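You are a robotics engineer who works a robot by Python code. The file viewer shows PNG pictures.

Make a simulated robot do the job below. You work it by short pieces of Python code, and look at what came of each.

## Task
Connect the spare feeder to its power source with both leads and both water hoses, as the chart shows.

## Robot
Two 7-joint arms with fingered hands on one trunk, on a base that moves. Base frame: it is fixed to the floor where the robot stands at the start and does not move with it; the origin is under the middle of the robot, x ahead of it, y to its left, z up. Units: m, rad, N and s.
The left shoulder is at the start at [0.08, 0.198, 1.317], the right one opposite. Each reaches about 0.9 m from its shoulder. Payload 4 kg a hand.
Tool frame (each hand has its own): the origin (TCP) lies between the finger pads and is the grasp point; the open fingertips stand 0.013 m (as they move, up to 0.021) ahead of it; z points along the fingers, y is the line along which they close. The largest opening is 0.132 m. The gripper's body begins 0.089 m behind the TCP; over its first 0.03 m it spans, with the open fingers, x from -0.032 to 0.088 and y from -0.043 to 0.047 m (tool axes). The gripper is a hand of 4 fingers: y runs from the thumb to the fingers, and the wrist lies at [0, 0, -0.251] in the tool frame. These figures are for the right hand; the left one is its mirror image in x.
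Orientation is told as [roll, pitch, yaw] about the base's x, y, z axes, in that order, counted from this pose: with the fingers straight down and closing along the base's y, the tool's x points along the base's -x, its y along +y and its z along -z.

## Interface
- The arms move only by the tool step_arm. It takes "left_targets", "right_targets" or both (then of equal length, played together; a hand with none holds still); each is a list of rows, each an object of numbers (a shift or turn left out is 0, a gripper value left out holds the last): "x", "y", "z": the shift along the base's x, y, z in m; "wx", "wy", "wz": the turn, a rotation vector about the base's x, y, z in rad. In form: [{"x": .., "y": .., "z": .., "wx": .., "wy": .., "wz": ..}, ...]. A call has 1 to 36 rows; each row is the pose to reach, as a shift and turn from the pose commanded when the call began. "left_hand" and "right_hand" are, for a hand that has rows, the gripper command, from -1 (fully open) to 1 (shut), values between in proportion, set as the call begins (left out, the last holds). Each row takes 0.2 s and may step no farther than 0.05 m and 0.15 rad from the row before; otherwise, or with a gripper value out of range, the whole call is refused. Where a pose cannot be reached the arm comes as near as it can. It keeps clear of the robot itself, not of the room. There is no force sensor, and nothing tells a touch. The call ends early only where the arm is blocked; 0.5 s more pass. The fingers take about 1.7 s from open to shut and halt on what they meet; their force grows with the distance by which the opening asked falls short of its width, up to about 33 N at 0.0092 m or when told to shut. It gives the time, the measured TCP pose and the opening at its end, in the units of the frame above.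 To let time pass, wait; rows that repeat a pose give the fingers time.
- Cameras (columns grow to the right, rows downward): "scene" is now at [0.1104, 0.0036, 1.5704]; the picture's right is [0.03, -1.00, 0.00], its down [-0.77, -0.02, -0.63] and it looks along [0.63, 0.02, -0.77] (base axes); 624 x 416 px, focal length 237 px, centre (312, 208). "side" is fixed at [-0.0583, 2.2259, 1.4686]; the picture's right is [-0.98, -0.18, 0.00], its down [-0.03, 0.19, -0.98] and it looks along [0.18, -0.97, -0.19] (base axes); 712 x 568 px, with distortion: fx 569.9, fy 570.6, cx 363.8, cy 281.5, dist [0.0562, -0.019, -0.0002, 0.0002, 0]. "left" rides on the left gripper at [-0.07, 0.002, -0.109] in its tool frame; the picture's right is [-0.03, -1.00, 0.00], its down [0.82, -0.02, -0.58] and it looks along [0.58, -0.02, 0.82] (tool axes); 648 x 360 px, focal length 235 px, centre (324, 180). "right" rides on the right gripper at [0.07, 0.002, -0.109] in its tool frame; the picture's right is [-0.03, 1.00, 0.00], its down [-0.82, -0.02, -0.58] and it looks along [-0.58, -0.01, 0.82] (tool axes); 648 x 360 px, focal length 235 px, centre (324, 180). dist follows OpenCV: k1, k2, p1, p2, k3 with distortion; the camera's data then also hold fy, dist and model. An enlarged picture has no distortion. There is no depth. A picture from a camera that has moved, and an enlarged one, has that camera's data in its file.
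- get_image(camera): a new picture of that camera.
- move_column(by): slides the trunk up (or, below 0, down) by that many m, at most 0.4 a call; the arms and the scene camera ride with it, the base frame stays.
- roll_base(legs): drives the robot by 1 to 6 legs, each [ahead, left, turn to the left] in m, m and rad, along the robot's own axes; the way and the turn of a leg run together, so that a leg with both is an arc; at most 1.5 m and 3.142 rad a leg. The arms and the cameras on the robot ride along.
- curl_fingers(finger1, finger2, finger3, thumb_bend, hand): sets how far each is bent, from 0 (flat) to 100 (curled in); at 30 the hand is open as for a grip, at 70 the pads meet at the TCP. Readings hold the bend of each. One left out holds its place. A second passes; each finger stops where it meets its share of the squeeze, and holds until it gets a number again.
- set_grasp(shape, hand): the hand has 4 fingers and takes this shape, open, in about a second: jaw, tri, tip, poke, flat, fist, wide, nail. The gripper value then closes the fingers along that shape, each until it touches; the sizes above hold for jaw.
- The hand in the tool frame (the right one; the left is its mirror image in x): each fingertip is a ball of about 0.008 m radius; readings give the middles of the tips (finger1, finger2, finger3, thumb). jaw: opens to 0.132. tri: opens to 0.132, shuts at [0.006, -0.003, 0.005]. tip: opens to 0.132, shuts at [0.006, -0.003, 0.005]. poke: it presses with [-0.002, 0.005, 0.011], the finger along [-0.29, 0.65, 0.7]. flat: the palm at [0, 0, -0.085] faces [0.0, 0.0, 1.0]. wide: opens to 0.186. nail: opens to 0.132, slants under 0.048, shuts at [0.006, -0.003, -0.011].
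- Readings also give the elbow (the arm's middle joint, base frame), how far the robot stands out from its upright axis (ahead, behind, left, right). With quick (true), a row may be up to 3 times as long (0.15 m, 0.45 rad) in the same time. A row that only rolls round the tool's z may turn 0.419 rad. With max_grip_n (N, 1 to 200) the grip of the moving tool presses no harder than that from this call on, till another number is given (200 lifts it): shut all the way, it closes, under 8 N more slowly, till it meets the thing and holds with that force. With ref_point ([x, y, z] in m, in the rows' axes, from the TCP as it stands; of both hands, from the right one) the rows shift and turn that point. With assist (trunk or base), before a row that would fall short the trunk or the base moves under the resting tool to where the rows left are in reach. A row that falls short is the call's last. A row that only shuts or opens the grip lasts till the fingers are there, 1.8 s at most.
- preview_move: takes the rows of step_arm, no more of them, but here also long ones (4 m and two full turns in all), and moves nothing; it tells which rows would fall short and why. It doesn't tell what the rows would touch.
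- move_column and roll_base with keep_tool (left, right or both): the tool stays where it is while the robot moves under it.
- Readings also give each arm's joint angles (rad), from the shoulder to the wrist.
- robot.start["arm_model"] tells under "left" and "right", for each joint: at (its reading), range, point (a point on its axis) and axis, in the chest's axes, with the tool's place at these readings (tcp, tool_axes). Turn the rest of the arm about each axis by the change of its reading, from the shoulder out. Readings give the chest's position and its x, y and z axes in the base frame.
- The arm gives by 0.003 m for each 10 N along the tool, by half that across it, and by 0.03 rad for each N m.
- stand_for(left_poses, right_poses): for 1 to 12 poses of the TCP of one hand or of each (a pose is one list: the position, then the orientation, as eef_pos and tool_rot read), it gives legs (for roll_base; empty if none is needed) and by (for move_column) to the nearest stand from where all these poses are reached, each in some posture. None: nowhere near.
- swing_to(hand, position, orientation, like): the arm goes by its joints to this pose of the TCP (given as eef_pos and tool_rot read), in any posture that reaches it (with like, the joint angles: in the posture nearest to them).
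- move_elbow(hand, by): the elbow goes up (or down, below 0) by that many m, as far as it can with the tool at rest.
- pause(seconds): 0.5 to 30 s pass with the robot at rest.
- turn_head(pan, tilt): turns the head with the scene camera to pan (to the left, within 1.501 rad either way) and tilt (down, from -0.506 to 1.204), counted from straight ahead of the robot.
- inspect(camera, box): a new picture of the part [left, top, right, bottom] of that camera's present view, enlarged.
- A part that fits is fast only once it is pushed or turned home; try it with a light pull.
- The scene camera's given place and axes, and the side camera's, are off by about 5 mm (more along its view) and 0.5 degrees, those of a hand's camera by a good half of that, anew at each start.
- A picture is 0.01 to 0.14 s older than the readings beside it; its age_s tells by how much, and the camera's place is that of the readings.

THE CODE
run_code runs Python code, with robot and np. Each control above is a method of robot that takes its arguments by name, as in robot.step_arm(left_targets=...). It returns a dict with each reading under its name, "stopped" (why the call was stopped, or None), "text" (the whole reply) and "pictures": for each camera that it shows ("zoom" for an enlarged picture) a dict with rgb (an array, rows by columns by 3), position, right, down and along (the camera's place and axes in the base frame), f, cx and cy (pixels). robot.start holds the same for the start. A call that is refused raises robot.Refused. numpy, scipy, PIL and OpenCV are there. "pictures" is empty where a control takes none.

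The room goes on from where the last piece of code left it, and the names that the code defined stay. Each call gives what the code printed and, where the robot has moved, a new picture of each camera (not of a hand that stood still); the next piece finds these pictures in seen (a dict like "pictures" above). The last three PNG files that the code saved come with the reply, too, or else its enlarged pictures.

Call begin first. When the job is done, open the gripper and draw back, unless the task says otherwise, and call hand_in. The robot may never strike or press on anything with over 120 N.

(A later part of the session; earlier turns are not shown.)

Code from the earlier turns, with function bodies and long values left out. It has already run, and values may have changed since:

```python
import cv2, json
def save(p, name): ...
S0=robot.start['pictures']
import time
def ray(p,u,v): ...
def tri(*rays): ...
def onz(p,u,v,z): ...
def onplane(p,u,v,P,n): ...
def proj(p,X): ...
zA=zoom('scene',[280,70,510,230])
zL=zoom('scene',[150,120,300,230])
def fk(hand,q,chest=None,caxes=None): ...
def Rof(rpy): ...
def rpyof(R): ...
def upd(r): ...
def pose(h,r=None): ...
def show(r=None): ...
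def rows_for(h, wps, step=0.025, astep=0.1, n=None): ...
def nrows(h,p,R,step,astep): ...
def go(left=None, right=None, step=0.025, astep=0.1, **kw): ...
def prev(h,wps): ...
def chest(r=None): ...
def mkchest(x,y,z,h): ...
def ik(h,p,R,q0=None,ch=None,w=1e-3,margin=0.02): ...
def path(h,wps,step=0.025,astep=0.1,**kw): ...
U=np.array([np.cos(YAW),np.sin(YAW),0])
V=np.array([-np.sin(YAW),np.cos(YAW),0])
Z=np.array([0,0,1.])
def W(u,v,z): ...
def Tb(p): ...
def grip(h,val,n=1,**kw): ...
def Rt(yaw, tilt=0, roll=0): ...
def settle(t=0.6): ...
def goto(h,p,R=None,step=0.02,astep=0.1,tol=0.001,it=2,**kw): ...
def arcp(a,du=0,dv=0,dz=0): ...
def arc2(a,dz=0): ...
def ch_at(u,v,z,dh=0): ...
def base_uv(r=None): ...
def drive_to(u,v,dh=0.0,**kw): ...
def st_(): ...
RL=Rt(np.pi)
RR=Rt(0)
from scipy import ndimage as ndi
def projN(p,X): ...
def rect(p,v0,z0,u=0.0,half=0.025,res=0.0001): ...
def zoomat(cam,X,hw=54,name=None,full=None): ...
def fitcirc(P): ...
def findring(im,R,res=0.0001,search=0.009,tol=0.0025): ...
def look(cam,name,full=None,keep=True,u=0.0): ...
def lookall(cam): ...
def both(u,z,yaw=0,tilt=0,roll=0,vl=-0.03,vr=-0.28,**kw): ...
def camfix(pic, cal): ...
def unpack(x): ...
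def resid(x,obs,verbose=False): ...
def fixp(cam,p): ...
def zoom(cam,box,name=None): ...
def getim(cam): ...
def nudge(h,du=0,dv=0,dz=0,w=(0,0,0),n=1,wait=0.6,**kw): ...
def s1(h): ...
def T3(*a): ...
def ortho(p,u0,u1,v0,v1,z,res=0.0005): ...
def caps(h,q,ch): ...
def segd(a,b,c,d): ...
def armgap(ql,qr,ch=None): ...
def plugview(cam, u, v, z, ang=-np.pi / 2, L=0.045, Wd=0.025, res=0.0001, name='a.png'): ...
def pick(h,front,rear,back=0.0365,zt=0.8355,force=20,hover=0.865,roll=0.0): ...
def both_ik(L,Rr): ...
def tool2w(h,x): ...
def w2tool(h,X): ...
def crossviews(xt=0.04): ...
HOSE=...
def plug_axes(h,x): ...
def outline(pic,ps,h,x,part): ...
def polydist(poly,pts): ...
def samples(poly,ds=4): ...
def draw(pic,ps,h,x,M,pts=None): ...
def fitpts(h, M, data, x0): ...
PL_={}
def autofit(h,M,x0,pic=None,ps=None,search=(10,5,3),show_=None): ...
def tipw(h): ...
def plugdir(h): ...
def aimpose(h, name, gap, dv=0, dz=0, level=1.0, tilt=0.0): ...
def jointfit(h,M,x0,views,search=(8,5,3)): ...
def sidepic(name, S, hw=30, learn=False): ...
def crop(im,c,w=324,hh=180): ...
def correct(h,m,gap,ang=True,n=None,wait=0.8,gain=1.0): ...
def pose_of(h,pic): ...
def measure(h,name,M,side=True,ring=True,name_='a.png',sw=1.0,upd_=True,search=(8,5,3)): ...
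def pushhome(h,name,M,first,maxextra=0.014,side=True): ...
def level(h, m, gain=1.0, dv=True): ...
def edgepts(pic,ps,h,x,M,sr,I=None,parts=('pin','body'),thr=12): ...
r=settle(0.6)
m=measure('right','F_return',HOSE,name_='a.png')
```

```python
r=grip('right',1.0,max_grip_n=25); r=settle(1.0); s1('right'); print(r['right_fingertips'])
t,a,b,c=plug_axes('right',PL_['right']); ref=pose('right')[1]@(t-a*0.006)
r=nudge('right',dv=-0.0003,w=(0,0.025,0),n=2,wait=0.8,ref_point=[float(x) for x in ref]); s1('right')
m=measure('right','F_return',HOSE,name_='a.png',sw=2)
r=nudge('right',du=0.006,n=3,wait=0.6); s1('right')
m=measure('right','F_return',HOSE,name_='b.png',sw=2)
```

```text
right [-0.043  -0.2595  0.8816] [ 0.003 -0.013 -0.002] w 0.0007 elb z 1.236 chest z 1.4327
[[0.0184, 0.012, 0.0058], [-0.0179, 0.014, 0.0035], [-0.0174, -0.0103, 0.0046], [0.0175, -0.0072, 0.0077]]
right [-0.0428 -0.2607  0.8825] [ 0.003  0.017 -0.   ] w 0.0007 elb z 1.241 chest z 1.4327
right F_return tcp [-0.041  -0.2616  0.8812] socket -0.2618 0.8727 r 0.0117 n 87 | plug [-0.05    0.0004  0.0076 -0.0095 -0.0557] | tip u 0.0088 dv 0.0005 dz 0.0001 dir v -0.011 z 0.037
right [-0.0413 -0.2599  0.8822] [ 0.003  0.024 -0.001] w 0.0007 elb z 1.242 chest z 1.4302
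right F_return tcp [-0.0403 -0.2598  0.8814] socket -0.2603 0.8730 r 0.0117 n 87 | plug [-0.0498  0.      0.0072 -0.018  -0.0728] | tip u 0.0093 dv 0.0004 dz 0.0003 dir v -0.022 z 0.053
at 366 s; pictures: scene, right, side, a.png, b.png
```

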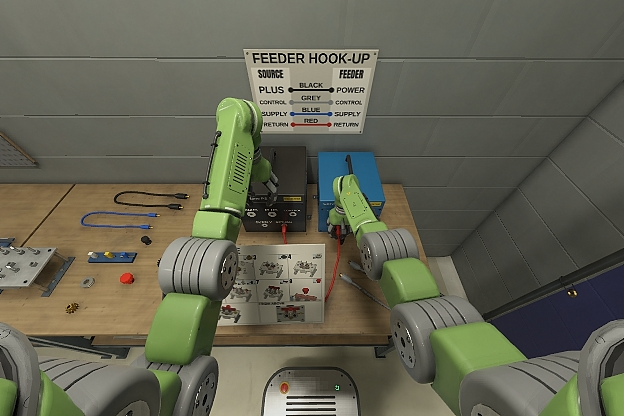

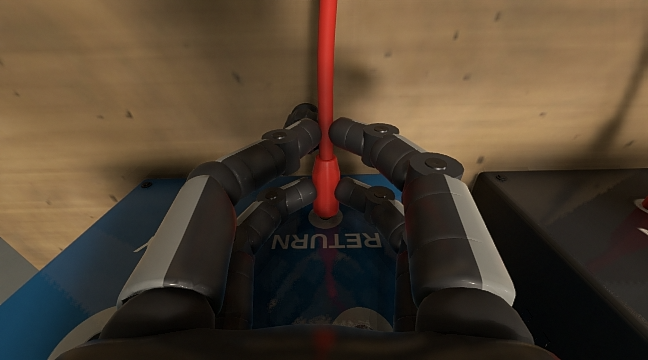

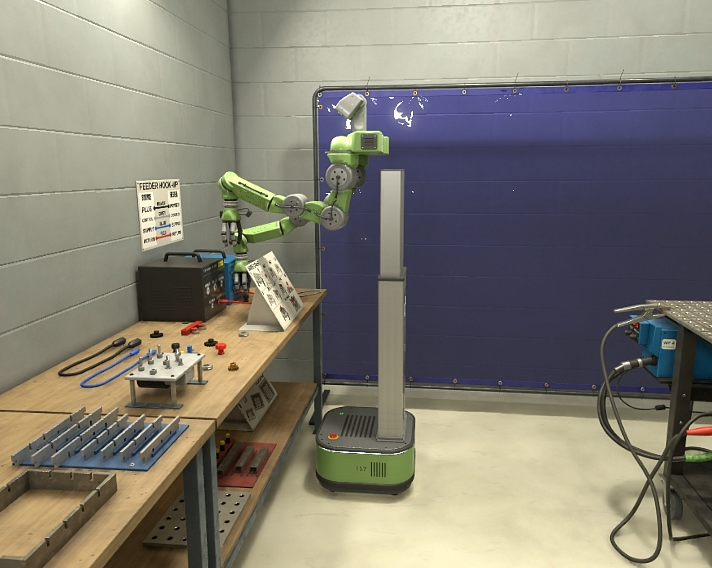

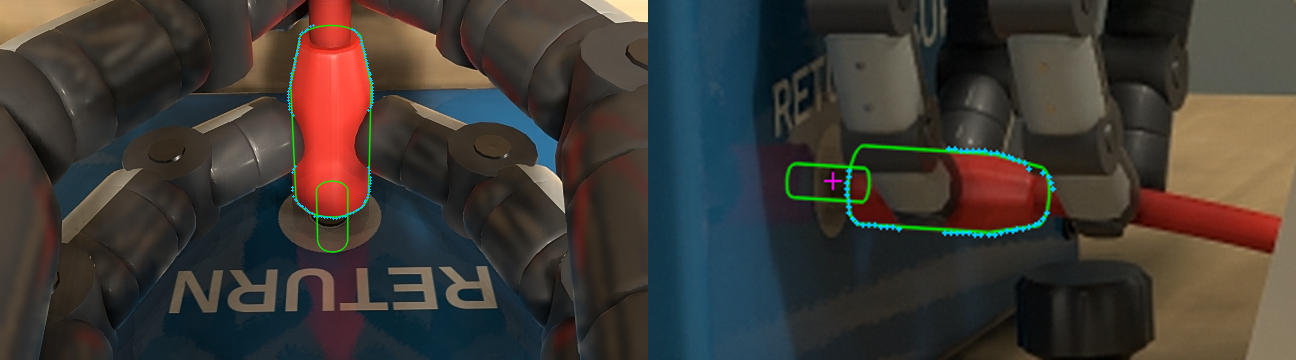

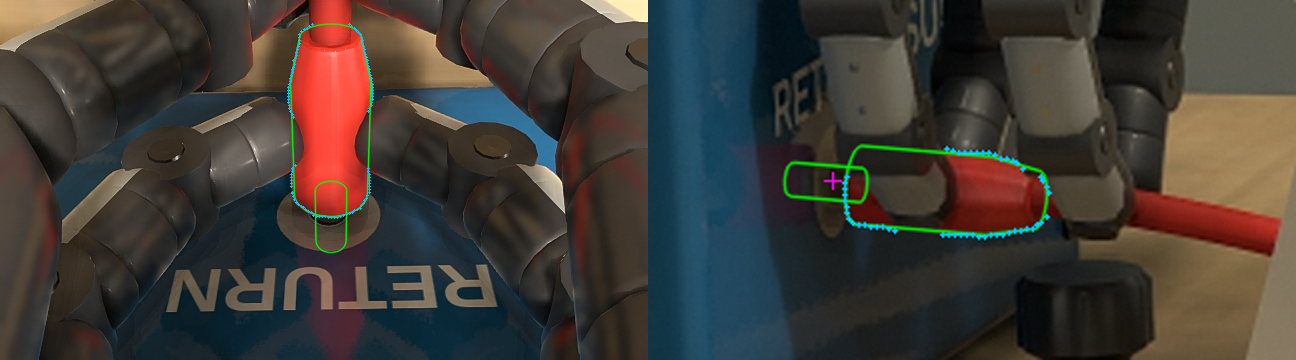

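```python
def wiggle(h,amp=0.0015,du=0.0,turns=1,n=8,end=(0,0)):
    rows=[]
    for i in range(1,n*turns+1):
        th=2*np.pi*i/n; d=du*i/(n*turns)*U+amp*(-np.sin(th)*V+np.cos(th)*Z*1.0)+end[0]*V+end[1]*Z
        rows.append(dict(x=float(d[0]),y=float(d[1]),z=float(d[2])))
    d=du*U+end[0]*V+end[1]*Z; rows.append(dict(x=float(d[0]),y=float(d[1]),z=float(d[2])))
    r=upd(robot.step_arm(**{h+'_targets':rows})); return settle(0.6)
r=nudge('right',dv=-0.0015,dz=0.001,n=2,wait=0.6); s1('right')
m=measure('right','F_return',HOSE,name_='a.png',sw=2)
r=wiggle('right',0.0018,du=0.002); s1('right')
m=measure('right','F_return',HOSE,name_='b.png',sw=2)
```

```text
right [-0.042  -0.2617  0.8816] [ 0.005  0.025 -0.   ] w 0.0007 elb z 1.243 chest z 1.4306
right F_return tcp [-0.0401 -0.2614  0.8822] socket -0.2609 0.8730 r 0.0117 n 86 | plug [-0.0499  0.0009  0.0078 -0.001  -0.0622] | tip u 0.0096 dv 0.0006 dz 0.0002 dir v 0.001 z 0.040
right [-0.0383 -0.262   0.8821] [ 0.002  0.026 -0.001] w 0.0005 elb z 1.242 chest z 1.4298
right F_return tcp [-0.0394 -0.2617  0.8821] socket -0.2614 0.8721 r 0.0118 n 88 | plug [-0.0503  0.0008  0.0085 -0.006  -0.0635] | tip u 0.0106 dv 0.0004 dz 0.0004 dir v -0.010 z 0.040
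at 370 s; pictures: scene, side, a.png, b.png
```

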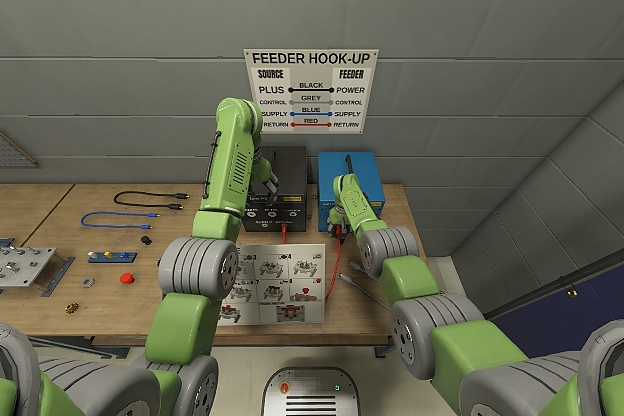

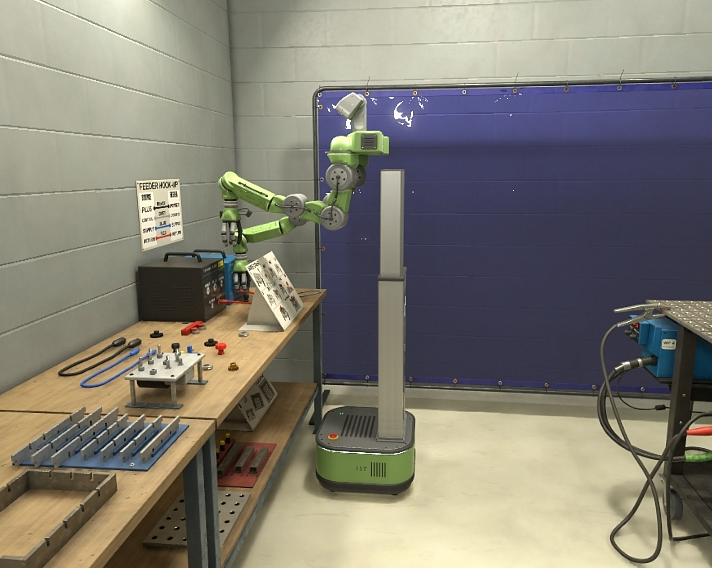

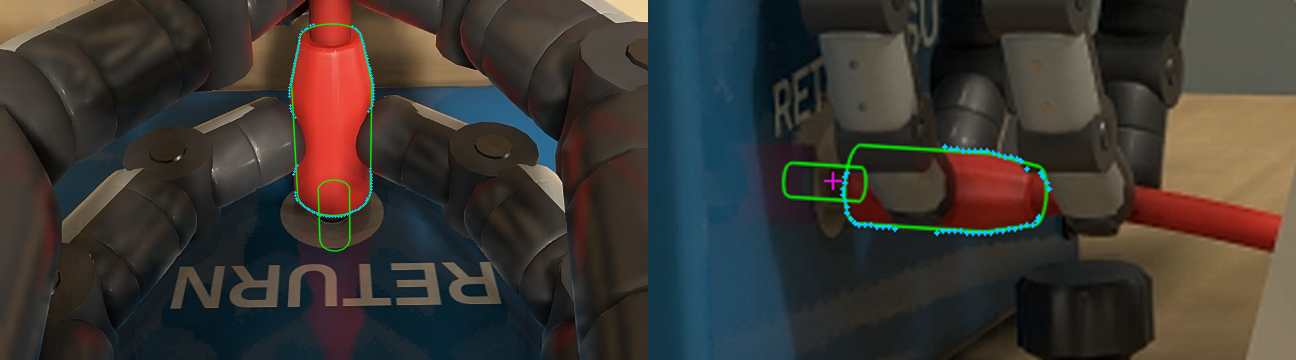

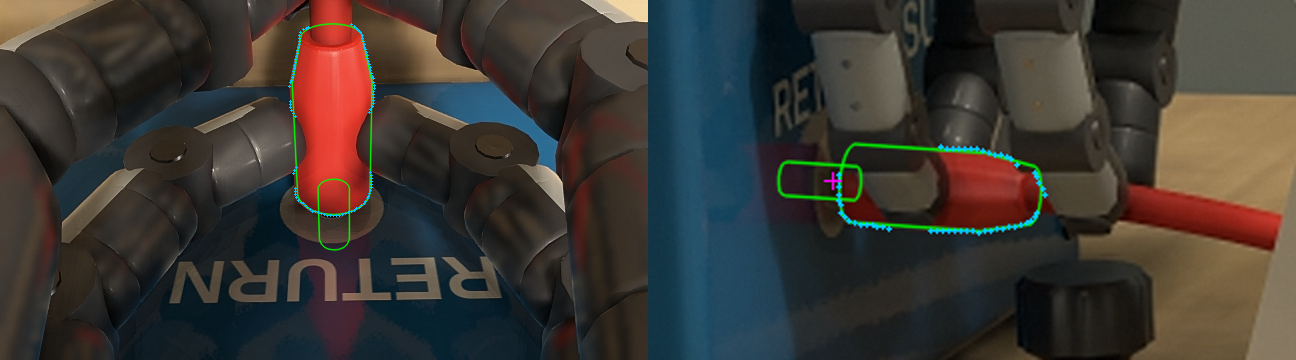

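```python
ex=0
for i in range(3):
    r=wiggle('right',0.0015,du=0.002); s1('right'); ex+=0.002
    m=measure('right','F_return',HOSE,name_='abc'[i]+'.png',sw=2,upd_=False)
    if m[0]>0.0138: break
print(ex)
```

```text
right [-0.0358 -0.262   0.882 ] [ 0.003  0.019 -0.   ] w 0.0007 elb z 1.243 chest z 1.4298
right F_return tcp [-0.0358 -0.2622  0.8815] socket -0.2617 0.8717 r 0.0118 n 87 | plug [-0.0502  0.0008  0.0086 -0.007  -0.0567] | tip u 0.0142 dv 0.0003 dz 0.0003 dir v -0.007 z 0.039
0.002
at 373 s; pictures: scene, right, side, a.png
```

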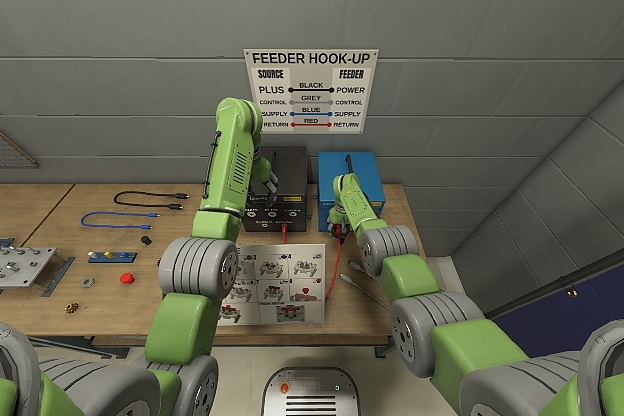

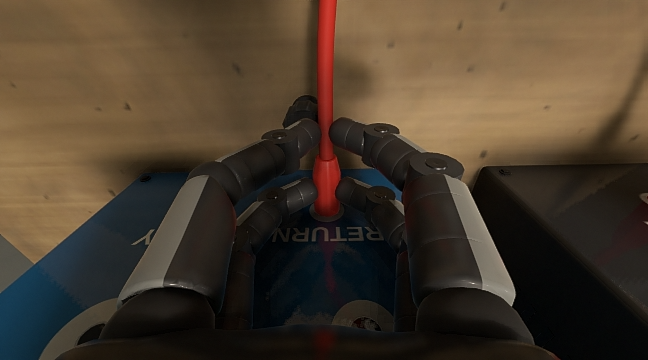

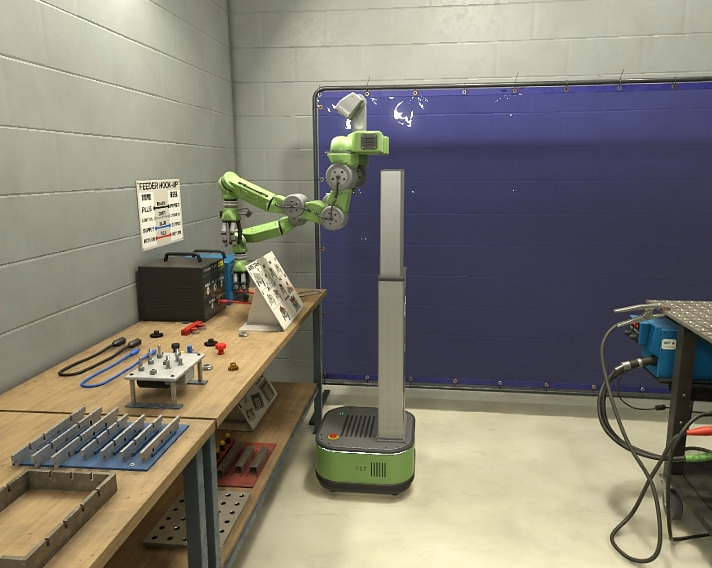

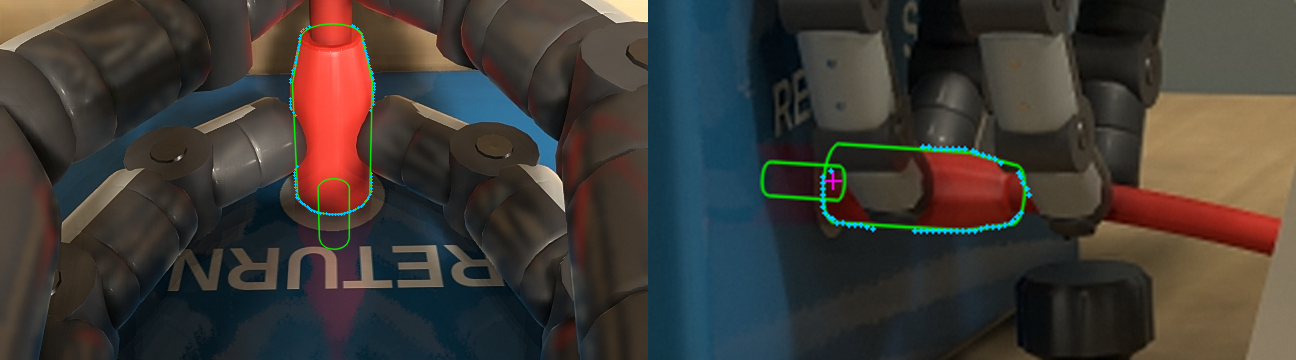

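```python
r=nudge('right',du=0.002,n=1,wait=0.6); s1('right')
m=measure('right','F_return',HOSE,name_='a.png',sw=2,upd_=False)
r=nudge('right',du=-0.0075,n=4,wait=0.6); s1('right')
m=measure('right','F_return',HOSE,name_='b.png',sw=2,upd_=False)
r=nudge('right',du=0.002,n=1,wait=0.3)
r=grip('right',0.45); r=settle(0.8); s1('right')
m=measure('right','F_return',HOSE,name_='c.png',sw=2,upd_=False)
```

```text
right [-0.0353 -0.2619  0.882 ] [ 0.004  0.016 -0.002] w 0.0007 elb z 1.247 chest z 1.4298
right F_return tcp [-0.0354 -0.2622  0.8815] socket -0.2617 0.8717 r 0.0118 n 81 | plug [-0.0501  0.0006  0.0085 -0.0104 -0.0604] | tip u 0.0145 dv 0.0001 dz 0.0005 dir v -0.012 z 0.044
right [-0.0358 -0.262   0.8823] [ 0.002  0.015 -0.   ] w 0.0007 elb z 1.240 chest z 1.4307
right F_return tcp [-0.0352 -0.2615  0.881 ] socket -0.2611 0.8717 r 0.0117 n 82 | plug [-0.0499  0.0007  0.0085 -0.009  -0.0428] | tip u 0.0147 dv 0.0001 dz 0.0001 dir v -0.012 z 0.030
Traceback (most recent call last):
  File "code81", line 6, in <module>
    r=nudge('right',du=0.002,n=1,wait=0.3)
  File "code33", line 7, in nudge
    if wait: r=settle(wait)
               ~~~~~~^^^^^^
  File "code19", line 4, in settle
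    def settle(t=0.6): return upd(robot.pause(seconds=t))
                                  ~~~~~~~~~~~^^^^^^^^^^^
Refused: 0.3 is not a number from 0.5 to 30
at 376 s; pictures: scene, side, a.png, b.png
```

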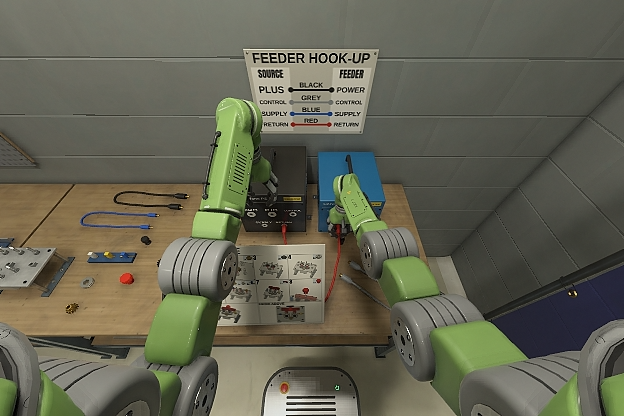

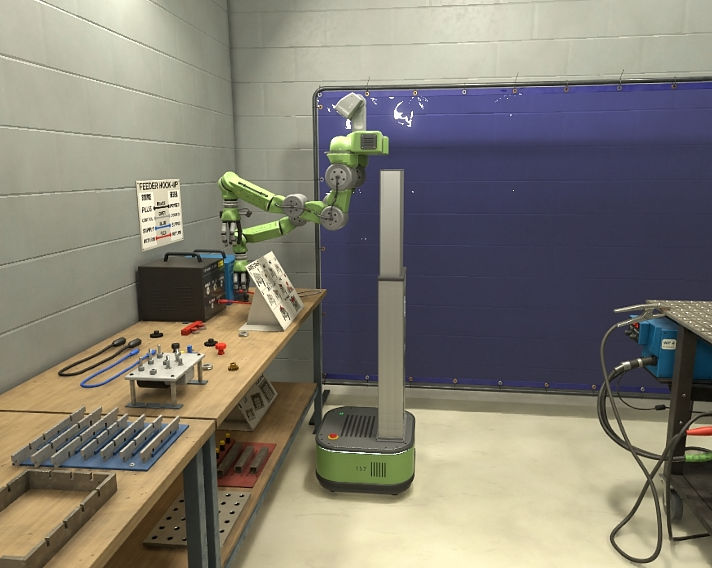

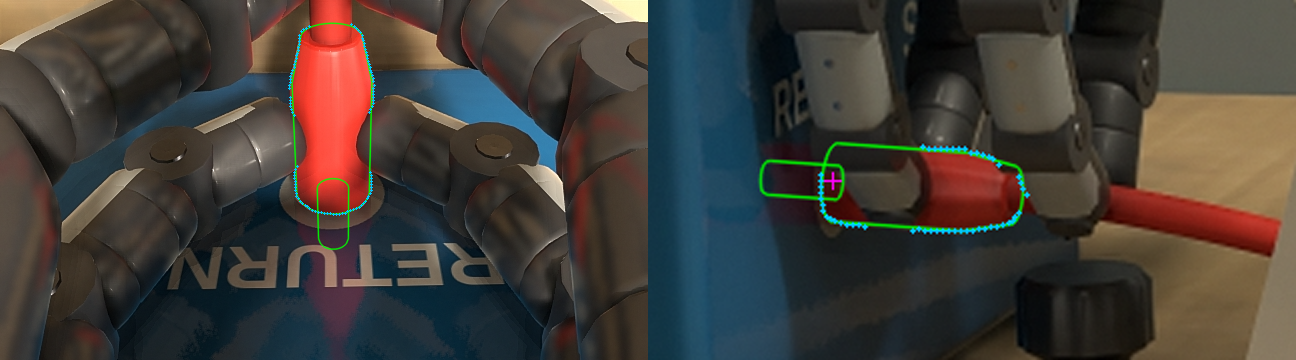

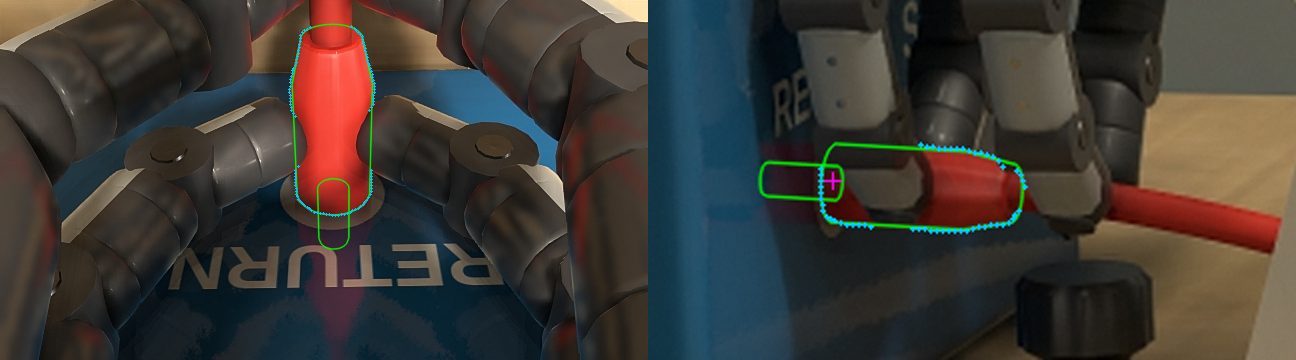

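```python
def settle(t=0.6): return upd(robot.pause(seconds=max(0.5,t)))
r=grip('right',1.0,max_grip_n=8); r=settle(1.0); print(r['right_fingertips'])
a0=zoom('right',[284,140,364,230]); s0=zoomat('side',W(-0.08,-0.26,0.87),hw=30,full=S0['side']); c0=zoom('scene',[305,225,385,320])
t,a,b,c=plug_axes('right',PL_['right']); ref=[float(x) for x in pose('right')[1]@(t-a*0.03)]
r=nudge('right',w=(-0.3,0,0),n=8,wait=1.0,ref_point=ref); s1('right')
a1=zoom('right',[284,140,364,230]); s1_=zoomat('side',W(-0.08,-0.26,0.87),hw=30,full=S0['side']); c1=zoom('scene',[305,225,385,320])
save(np.hstack([a0['rgb'],a1['rgb']]),'a.png'); save(np.hstack([s0['rgb'],s1_['rgb']]),'b.png'); save(np.hstack([c0['rgb'],c1['rgb']]),'c.png')
```

```text
[[0.0179, 0.0111, 0.0072], [-0.0184, 0.0147, 0.005], [-0.0179, -0.0109, 0.0052], [0.018, -0.008, 0.0072]]
right [-0.0364 -0.2582  0.8832] [-0.295  0.012 -0.003] w 0.0012 elb z 1.276 chest z 1.4328
at 381 s; pictures: scene, right, side, a.png, b.png, c.png
```

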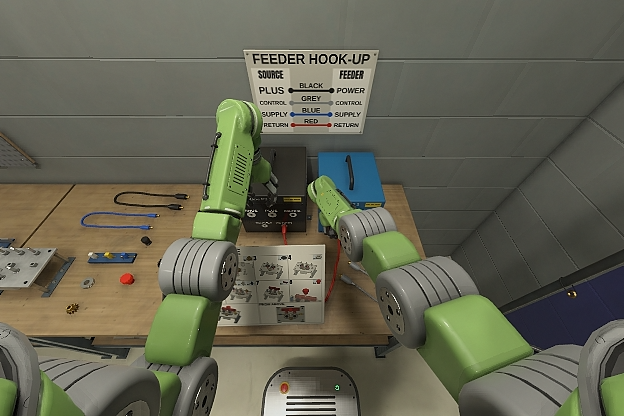

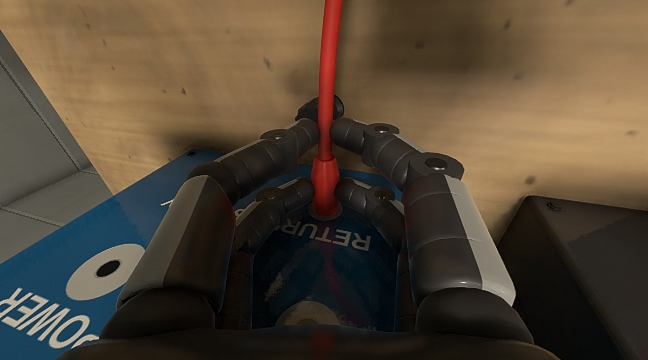

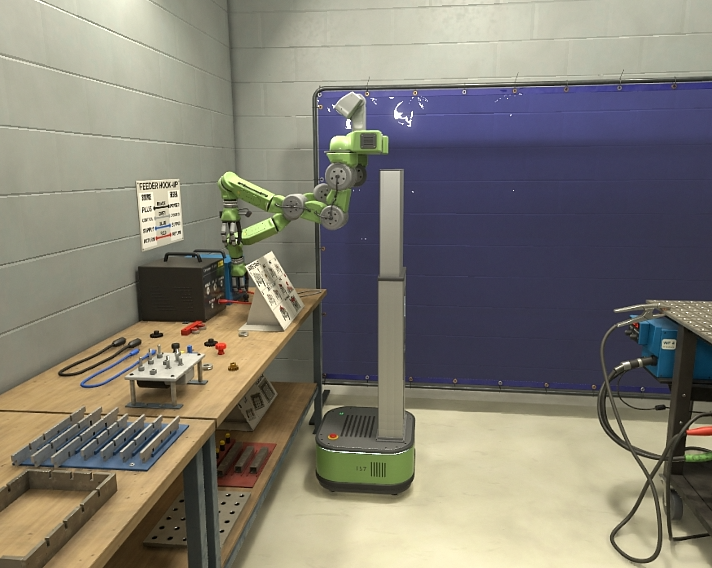

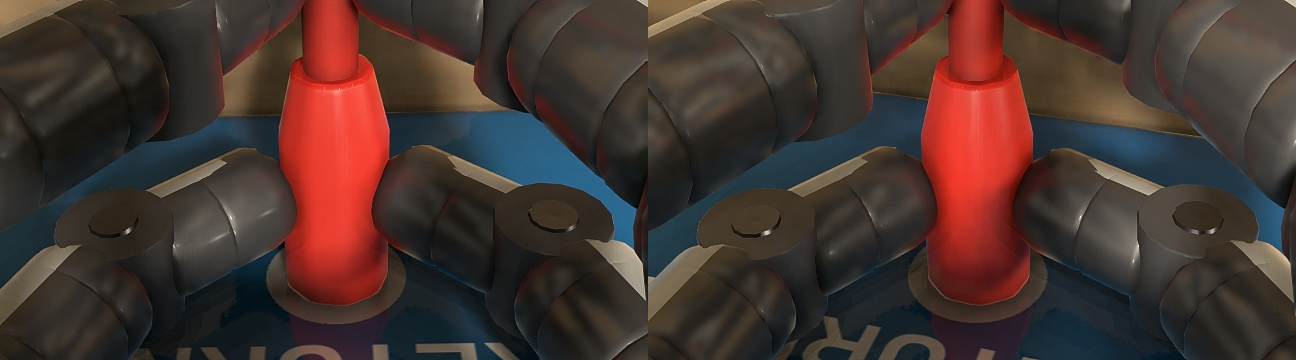

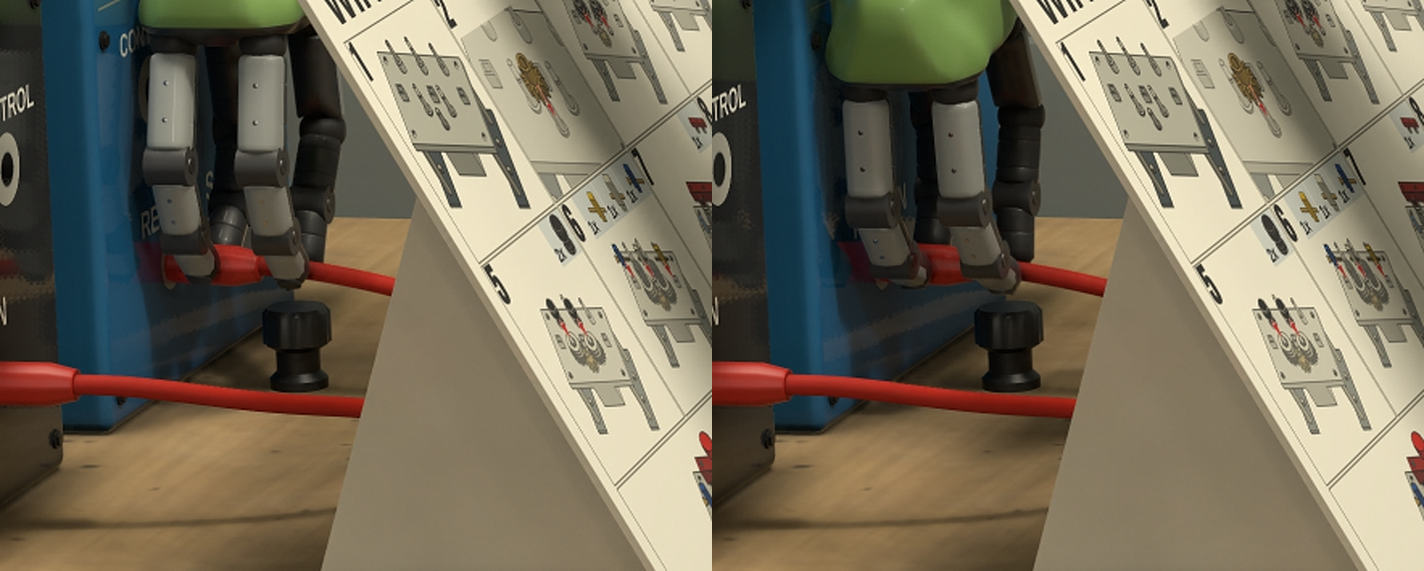

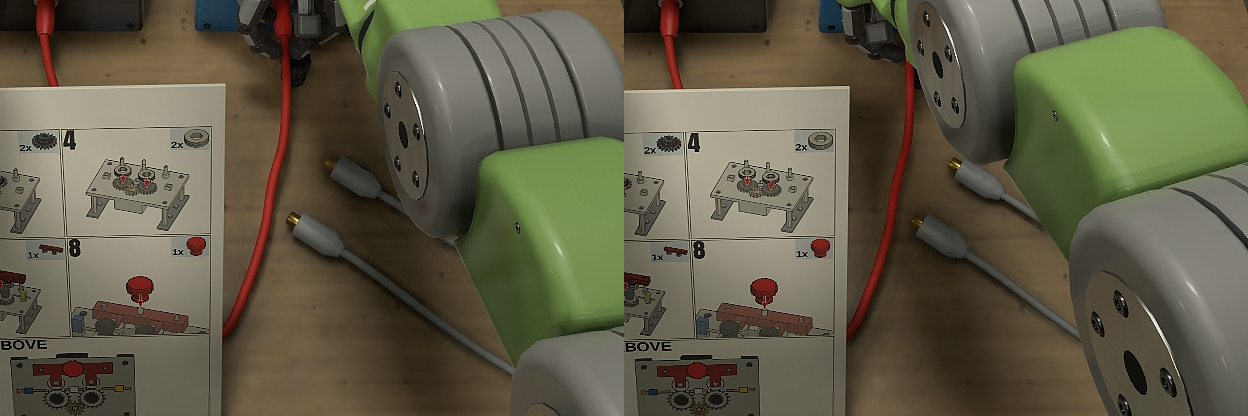

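```python
r=grip('right',0.55); r=settle(1.0); s1('right')
a2=zoom('right',[284,140,364,230]); r=settle(5); a3=zoom('right',[284,140,364,230])
def cc(p): return cv2.resize(np.asarray(p['rgb'])[200:340,250:410],None,fx=2.5,fy=2.5,interpolation=cv2.INTER_CUBIC)
save(np.hstack([cc(a0),cc(a1),cc(a2),cc(a3)]),'a.png')
```

```text
right [-0.0341 -0.2574  0.8832] [-0.295  0.007 -0.005] w 0.032 elb z 1.276 chest z 1.4331
at 388 s; pictures: scene, right, side, a.png
```

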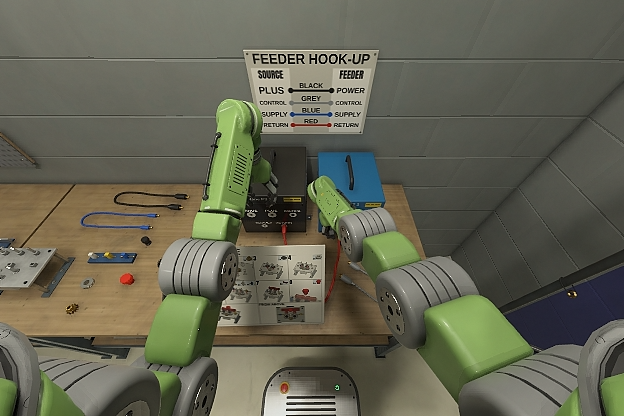

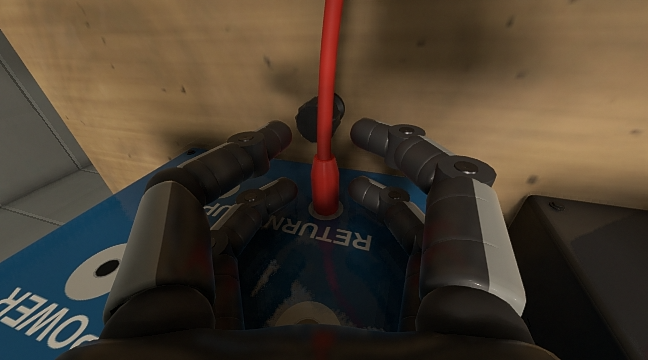

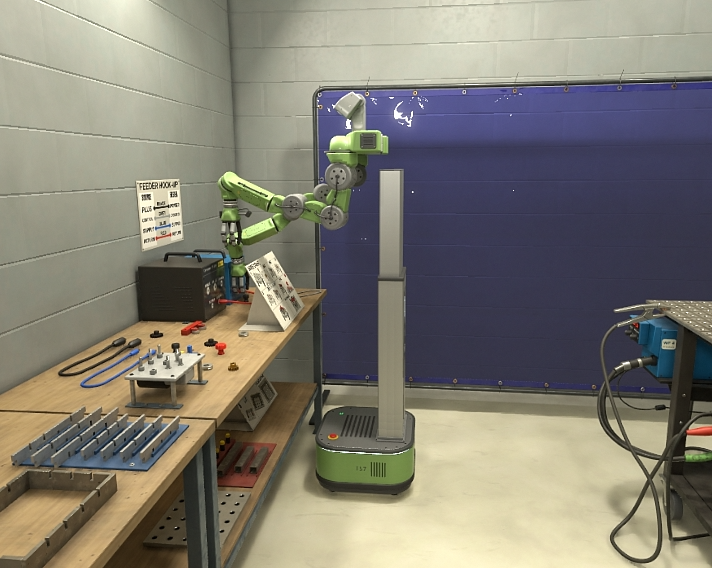

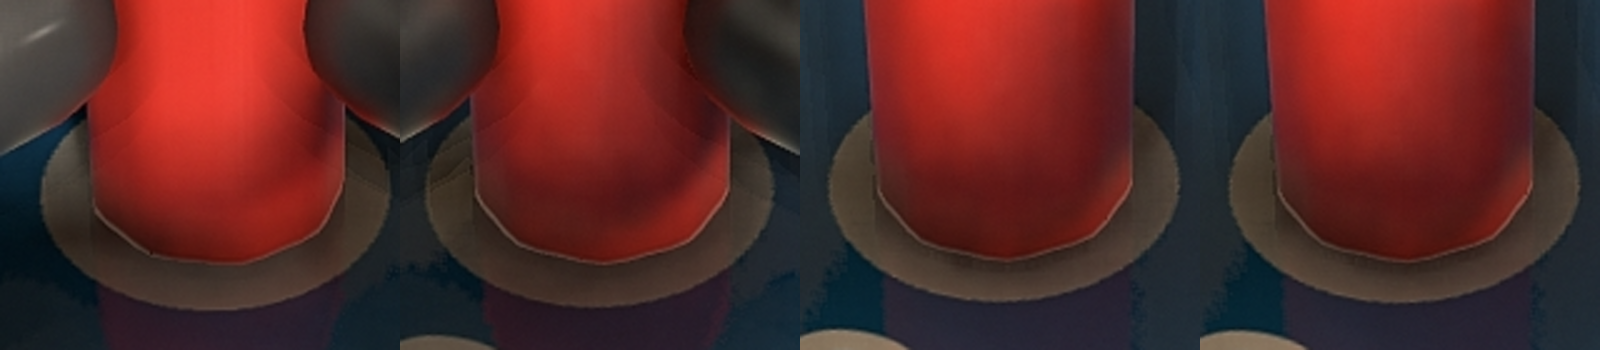

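```python
r=grip('right',0.4)
r=nudge('right',du=-0.008,dv=0.01,dz=0.035,n=5,wait=0)
r=go(right=(W(-0.07,-0.28,0.99),RR),step=0.015)
r=go(left=(W(-0.08,0.12,1.16),RL),right=(W(-0.08,-0.42,1.15),RR),step=0.02); r=settle(1.0); st_()
zs=zoom('scene',[230,200,410,340],'a.png'); zk=zoom('side',[190,245,330,345],'b.png')
```

```text
left off by [-0.001  -0.002   0.0024] 0.004
left uvz [-0.0808  0.1171  1.1649] rotvec(u,v,z) [-0.004 -0.001 -0.   ] w 0.0363 q [0.141, 0.276, 1.428, 0.278, 2.073, 2.611, 0.356] elbow [-0.378  0.078  1.332]
right uvz [-0.0794 -0.4214  1.1545] rotvec(u,v,z) [-0.     0.003  0.001] w 0.0408 q [0.15, 0.264, 1.351, 0.382, 2.033, 2.651, 0.312] elbow [-0.373 -0.38   1.315]
base [-0.6607 -0.1483  0.001 ] chest z 1.4325 t 396.5
at 397 s; pictures: scene, right, left, side, a.png, b.png
```

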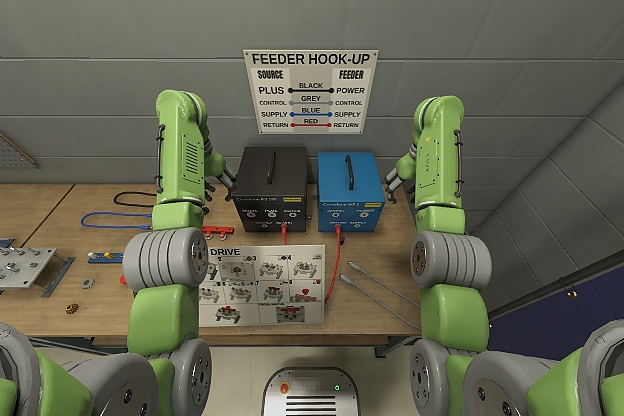

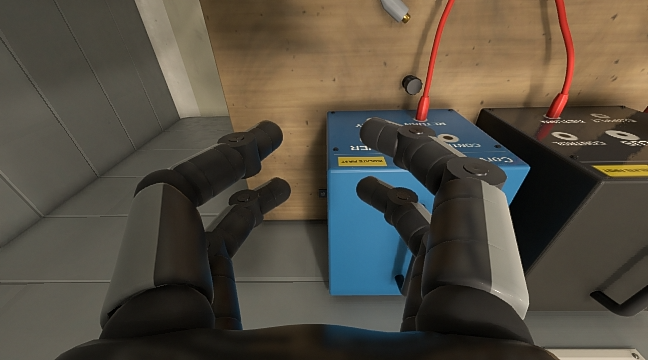

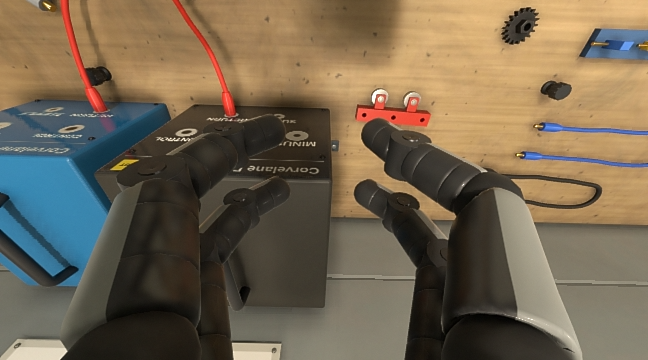

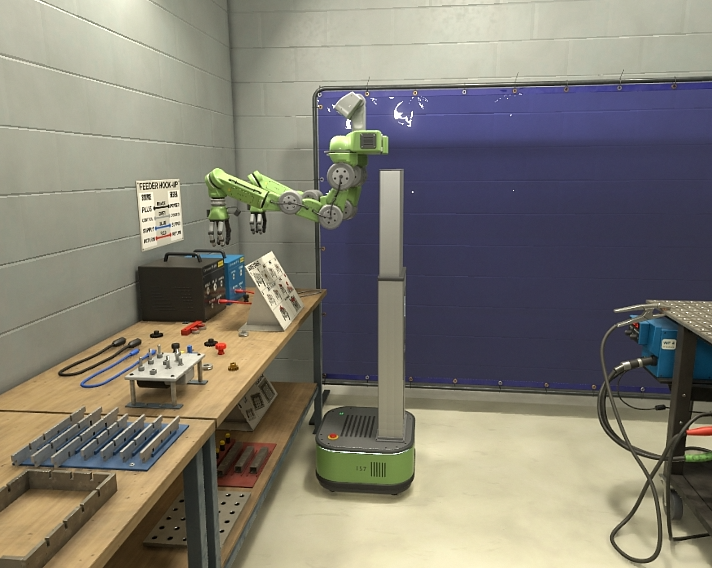

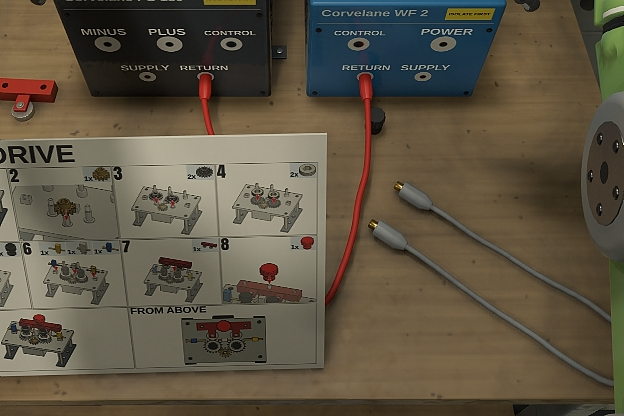

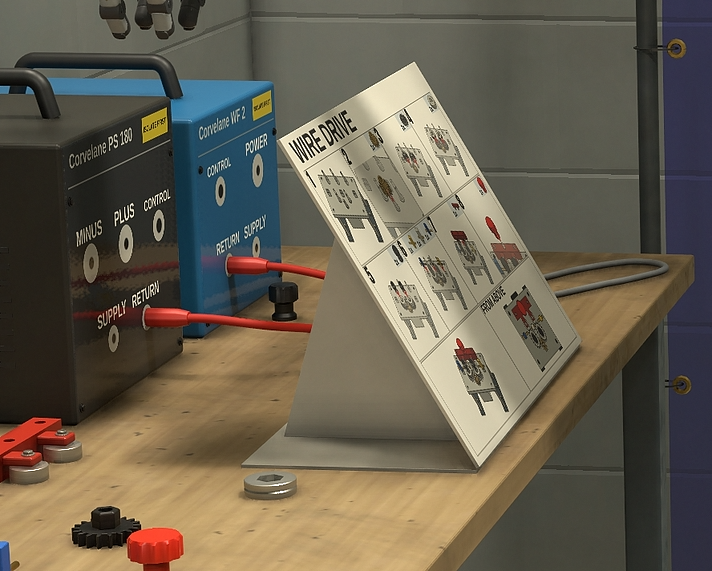

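```python
def trace(p,pts,z=0.826):
    X=np.array([Tb(onz(p,u,v,z)) for u,v in pts]); return X,np.linalg.norm(np.diff(X,axis=0),axis=1).sum()
TR={}
TR['red']=trace(zL,[(345,307),(300,312),(260,317),(220,317),(180,318),(140,321),(110,325),(88,335),(76,350),(73,362),(80,371),(100,375),(140,374),(170,371),(200,366),(240,363),(290,358),(338,353)])
TR['blue']=trace(zL,[(295,116),(250,115),(200,115),(160,114),(120,114),(98,118),(84,127),(79,137),(84,145),(100,148),(150,149),(200,148),(250,148),(284,148)])
TR['black']=trace(zL,[(372,63),(330,64),(280,64),(240,60),(205,59),(185,62),(174,70),(171,79),(177,86),(200,89),(250,93),(300,93),(330,91),(358,90)],0.827)
TR['grey']=trace(zA,[(372,290),(400,304),(430,317),(460,329),(490,340),(520,353),(537,363),(544,375),(540,384),(528,386),(505,380),(470,368),(440,355),(410,341),(385,326),(360,313)])
for k,(X,L_) in TR.items(): print(k,round(L_,3),'ends',X[0].round(3),X[-1].round(3),'gap',np.linalg.norm(X[0]-X[-1]).round(3))
try:
    import mujoco; print('mujoco',mujoco.__version__)
except Exception as e: print(e)
import os; print(os.cpu_count())
```

```text
red 0.593 ends [-0.259  0.468  0.826] [-0.324  0.464  0.826] gap 0.065
blue 0.589 ends [0.084 0.594 0.826] [0.017 0.594 0.826] gap 0.067
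black 0.588 ends [0.202 0.51  0.827] [0.138 0.519 0.827] gap 0.064
grey 0.596 ends [-0.17  -0.337  0.826] [-0.223 -0.299  0.826] gap 0.065
mujoco 3.10.0
2
at 397 s; pictures: none, as the robot has not moved
```

```python
src='''
import numpy as np, mujoco
from scipy.spatial.transform import Rotation as Rot
N=30; Lc=0.59
def restU(L=Lc,gap=0.065,R=0.035):
    s=np.linspace(0,L,N+1); leg=(L-np.pi*R)/2; P=[]
    for t in s:
        if t<leg: P.append((-t,R))
        elif t>L-leg: P.append((-(L-t),-R))
        else: a=(t-leg)/R; P.append((-leg-R*np.sin(a),R*np.cos(a)))
    P=np.array(P); return np.c_[P-P[0],np.zeros(N+1)]
def cable_xml(nm,EI,GJ,rho,rad,org):
    P=restU(); ds=Lc/N; s=''
    for i in range(N):
        d=P[i+1]-P[i]; pos=P[i]-P[i-1] if i else np.zeros(3); t=d/np.linalg.norm(d); n=np.cross([0,0,1],t)
        k=EI/ds; kt=GJ/ds; dm=0.05
        f=lambda v:' '.join('%.6f'%x for x in v)
        s+=f'<body name="{nm}{i}" pos="{f(pos)}"><joint type="ball" stiffness="{k}" damping="{k*dm}" armature="2e-6"/>'
        s+=f'<geom type="capsule" fromto="0 0 0 {f(d)}" size="{rad}" mass="{rho*ds}" friction="FRIC" contype="2" conaffinity="CAFF"/>'
    s+=f'<body name="{nm}end" pos="{f(P[N]-P[N-1])}"><joint type="ball" stiffness="{k}" damping="{k*dm}" armature="2e-6"/><inertial pos="0 0 0" mass="0.002" diaginertia="1e-6 1e-6 1e-6"/></body>'+'</body>'*N
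    o=np.array(org)
    return (f'<body name="{nm}A" mocap="true" pos="{f(o)}"/><body name="{nm}B" mocap="true" pos="{f(o+P[N])}"/>'
      f'<body name="{nm}root" pos="{f(o)}"><freejoint/><inertial pos="0 0 0" mass="0.002" diaginertia="1e-5 1e-5 1e-5"/>{s}</body>',
      f'<weld body1="{nm}A" body2="{nm}root" solref="0.004 1" solimp="0.999 0.9999 0.001"/><weld body1="{nm}B" body2="{nm}end" solref="0.004 1" solimp="0.999 0.9999 0.001"/>')
def build(cables,fric=0.6,card=True,caff=3):
    b='';e=''
    for c in cables:
        x,y=cable_xml(*c); b+=x; e+=y
    cs,sn=np.cos(np.pi/3),np.sin(np.pi/3)
    cardx=f"""<body name="card" mocap="true" pos="-2 0 0">
     <geom name="board" type="box" size="0.15 0.21 0.0015" pos="{0.15*cs} 0 {0.15*sn+0.002}" euler="0 -60 0"/>
     <geom name="plate" type="box" size="0.0985 0.21 0.0015" pos="0.0985 0 0.0015"/>
     <geom name="gR" type="mesh" mesh="g" pos="0 -0.125 0"/><geom name="gL" type="mesh" mesh="g" pos="0 0.125 0"/></body>"""
    xml=f"""<mujoco><option timestep="0.001" integrator="implicitfast" cone="elliptic" impratio="5" jacobian="sparse"/>
    <default><geom friction="{fric}" solref="0.005 1"/></default>
    <asset><mesh name="g" vertex="0.005 -0.003 0 0.005 0.003 0 0.188 -0.003 0 0.188 0.003 0 0.122 -0.003 0.21 0.122 0.003 0.21"/></asset>
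    <worldbody><geom name="table" type="plane" size="1 1 1"/>
    <geom name="src" type="box" size="0.125 0.128 0.118" pos="0.125 0 0.118"/><geom name="fed" type="box" size="0.125 0.12 0.105" pos="0.125 -0.30 0.105"/>
    {cardx}{b}</worldbody><equality>{e}</equality></mujoco>""".replace('FRIC',str(fric)).replace('CAFF',str(caff))
    m=mujoco.MjModel.from_xml_string(xml); return m,mujoco.MjData(m)
def mid(m,n): return m.body(n).mocapid[0]
def q(R): x=R.as_quat(); return np.array([x[3],*x[:3]])
def glide(m,d,targets,T=1.0,hold=0.5):
    st={n:(d.mocap_pos[mid(m,n)].copy(),Rot.from_quat(np.roll(d.mocap_quat[mid(m,n)],-1))) for n in targets}
    K=int(T/0.01)
    for k in range(1,K+1):
        a=k/K
        for n,(p,rv) in targets.items():
            d.mocap_pos[mid(m,n)]=st[n][0]+(np.array(p)-st[n][0])*a if p is not None else st[n][0]
            d.mocap_quat[mid(m,n)]=q(Rot.from_rotvec(np.array(rv)*a)*st[n][1])
        mujoco.mj_step(m,d,10)
    mujoco.mj_step(m,d,int(hold*1000))
def shape(m,d,nm): return np.array([d.body(f'{nm}{i}').xpos for i in range(N)]+[d.body(nm+'end').xpos])
def cardforce(m,d):
    F=np.zeros(3);T=np.zeros(3); cb=m.body('card').id; c6=np.zeros(6); R=d.xmat[cb].reshape(3,3); C=d.xpos[cb]+R@[0.09,0,0]
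    for i in range(d.ncon):
        c=d.contact[i]; b1,b2=m.geom_bodyid[c.geom1],m.geom_bodyid[c.geom2]
        if cb in (b1,b2):
            mujoco.mj_contactForce(m,d,i,c6); f=c.frame.reshape(3,3).T@c6[:3]*(1 if b2==cb else -1); F+=f; T+=np.cross(c.pos-C,f)
    return F,T
'''
open('rod.py','w').write(src)
import importlib, sys; sys.path.insert(0,'.'); import rod; importlib.reload(rod)
zq=zoom('side',[170,200,350,360])
print('apex seen',Tb(onplane(zq,455,299,W(0,0.484,0),V)),'left plug end',Tb(onplane(zq,166,207,W(0,0.574,0),V)),'right',Tb(onplane(zq,232,181,W(0,0.393,0),V)))
t0=time.time()
for EI in (0.003,0.005,0.008):
    m_,d_=rod.build([('r',EI,EI,0.06,0.004,(-0.1,0.035,0.5))])
    rod.glide(m_,d_,{'rA':((-0.1,0.09,0.5),(0,0,0)),'rB':((-0.1,-0.09,0.5),(0,0,0))},1.0,1.5)
    S=rod.shape(m_,d_,'r'); print(EI,S[15]-[-0.1,0,0.5],time.time()-t0)
```

```text
apex seen [-0.4536  0.484   1.0763] left plug end [-0.2015  0.574   1.1765] right [-0.2001  0.393   1.1757]
0.003 [-0.2221  0.     -0.139 ] 2.396712303161621
0.005 [-0.2459  0.     -0.0969] 4.619318246841431
0.008 [-0.2576  0.     -0.0646] 6.808440923690796
at 397 s; pictures: 687_zoom.png
```

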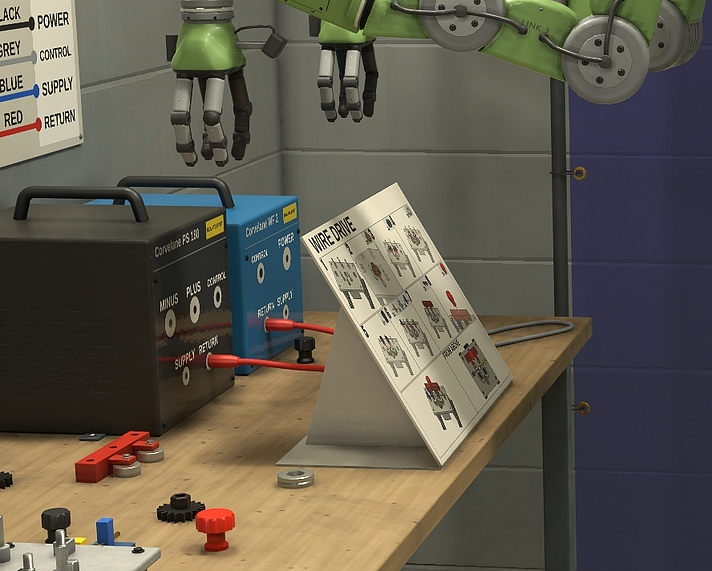

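```python
EI=0.0045
m_,d_=rod.build([('r',EI,EI,0.06,0.004,(-0.075,-0.1,0.2))])
rod.glide(m_,d_,{'rA':((-0.075,-0.039,0.084),(0,0,0)),'rB':((-0.075,-0.298,0.086),(0,0,0))},1.0,1.0)
d_.mocap_pos[rod.mid(m_,'card')]=(-0.369,0.09,0)
for v in (0.05,0.035,0.02,0.0):
    rod.glide(m_,d_,{'card':((-0.369,v,0),(0,0,0))},0.6,0.5); print(v,rod.cardforce(m_,d_))
SK={'red':(-0.039,-0.26,0.054,0.038,0.004),'blue':(0.042,-0.341,0.054,0.038,0.004),'grey':(-0.079,-0.245,0.129,0.042,0.004),'black':(0.001,-0.356,0.129,0.055,0.005)}
def setup(names,**kw):
    m_,d_=rod.build([(n,EI,EI,0.06,SK[n][4],(-SK[n][3],(SK[n][0]+SK[n][1])/2+0.035,SK[n][2])) for n in names],**kw)
    T={}
    for n in names:
        a,b,z,l,_=SK[n]; T[n+'A']=((-l,a,z),(0,0,0)); T[n+'B']=((-l,b,z),(0,0,0))
    rod.glide(m_,d_,T,1.0,1.0); return m_,d_
import matplotlib; matplotlib.use('Agg'); import matplotlib.pyplot as plt
fig,ax=plt.subplots(2,4,figsize=(17,8))
for j,n in enumerate(SK):
    for sgn in (1,-1):
        m_,d_=setup([n])
        for th in range(0,4):
            if th: rod.glide(m_,d_,{n+'A':(None,(sgn*np.pi/3,0,0)),n+'B':(None,(-sgn*np.pi/3,0,0))},0.7,0.7)
            S=rod.shape(m_,d_,n); print(n,sgn*th*60,'min u %.3f'%S[:,0].min(),'apex',S[15].round(3))
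            ax[0,j].plot(-S[:,1],S[:,0],label=str(sgn*th*60)); ax[1,j].plot(S[:,0],S[:,2])
    ax[0,j].set_aspect('equal');ax[1,j].set_aspect('equal');ax[0,j].set_title(n);ax[0,j].grid();ax[1,j].grid()
ax[0,0].legend(); plt.tight_layout(); plt.savefig('a.png',dpi=80); plt.close()
```

```text
0.05 (array([-0.0074,  0.0121, -0.0356]), array([ 0.0074, -0.0012, -0.0019]))
0.035 (array([-0.1204,  0.1935, -0.0681]), array([ 0.0002, -0.0051,  0.002 ]))
0.02 (array([-0.2548,  0.4255, -0.1109]), array([-0.0072, -0.0088,  0.0039]))
0.0 (array([-0.3975,  0.7401, -0.1673]), array([-0.0165, -0.0111,  0.0109]))
Traceback (most recent call last):
  File "code87", line 15, in <module>
    import matplotlib; matplotlib.use('Agg'); import matplotlib.pyplot as plt
    ^^^^^^^^^^^^^^^^^
ModuleNotFoundError: No module named 'matplotlib'
at 397 s; pictures: none, as the robot has not moved
```

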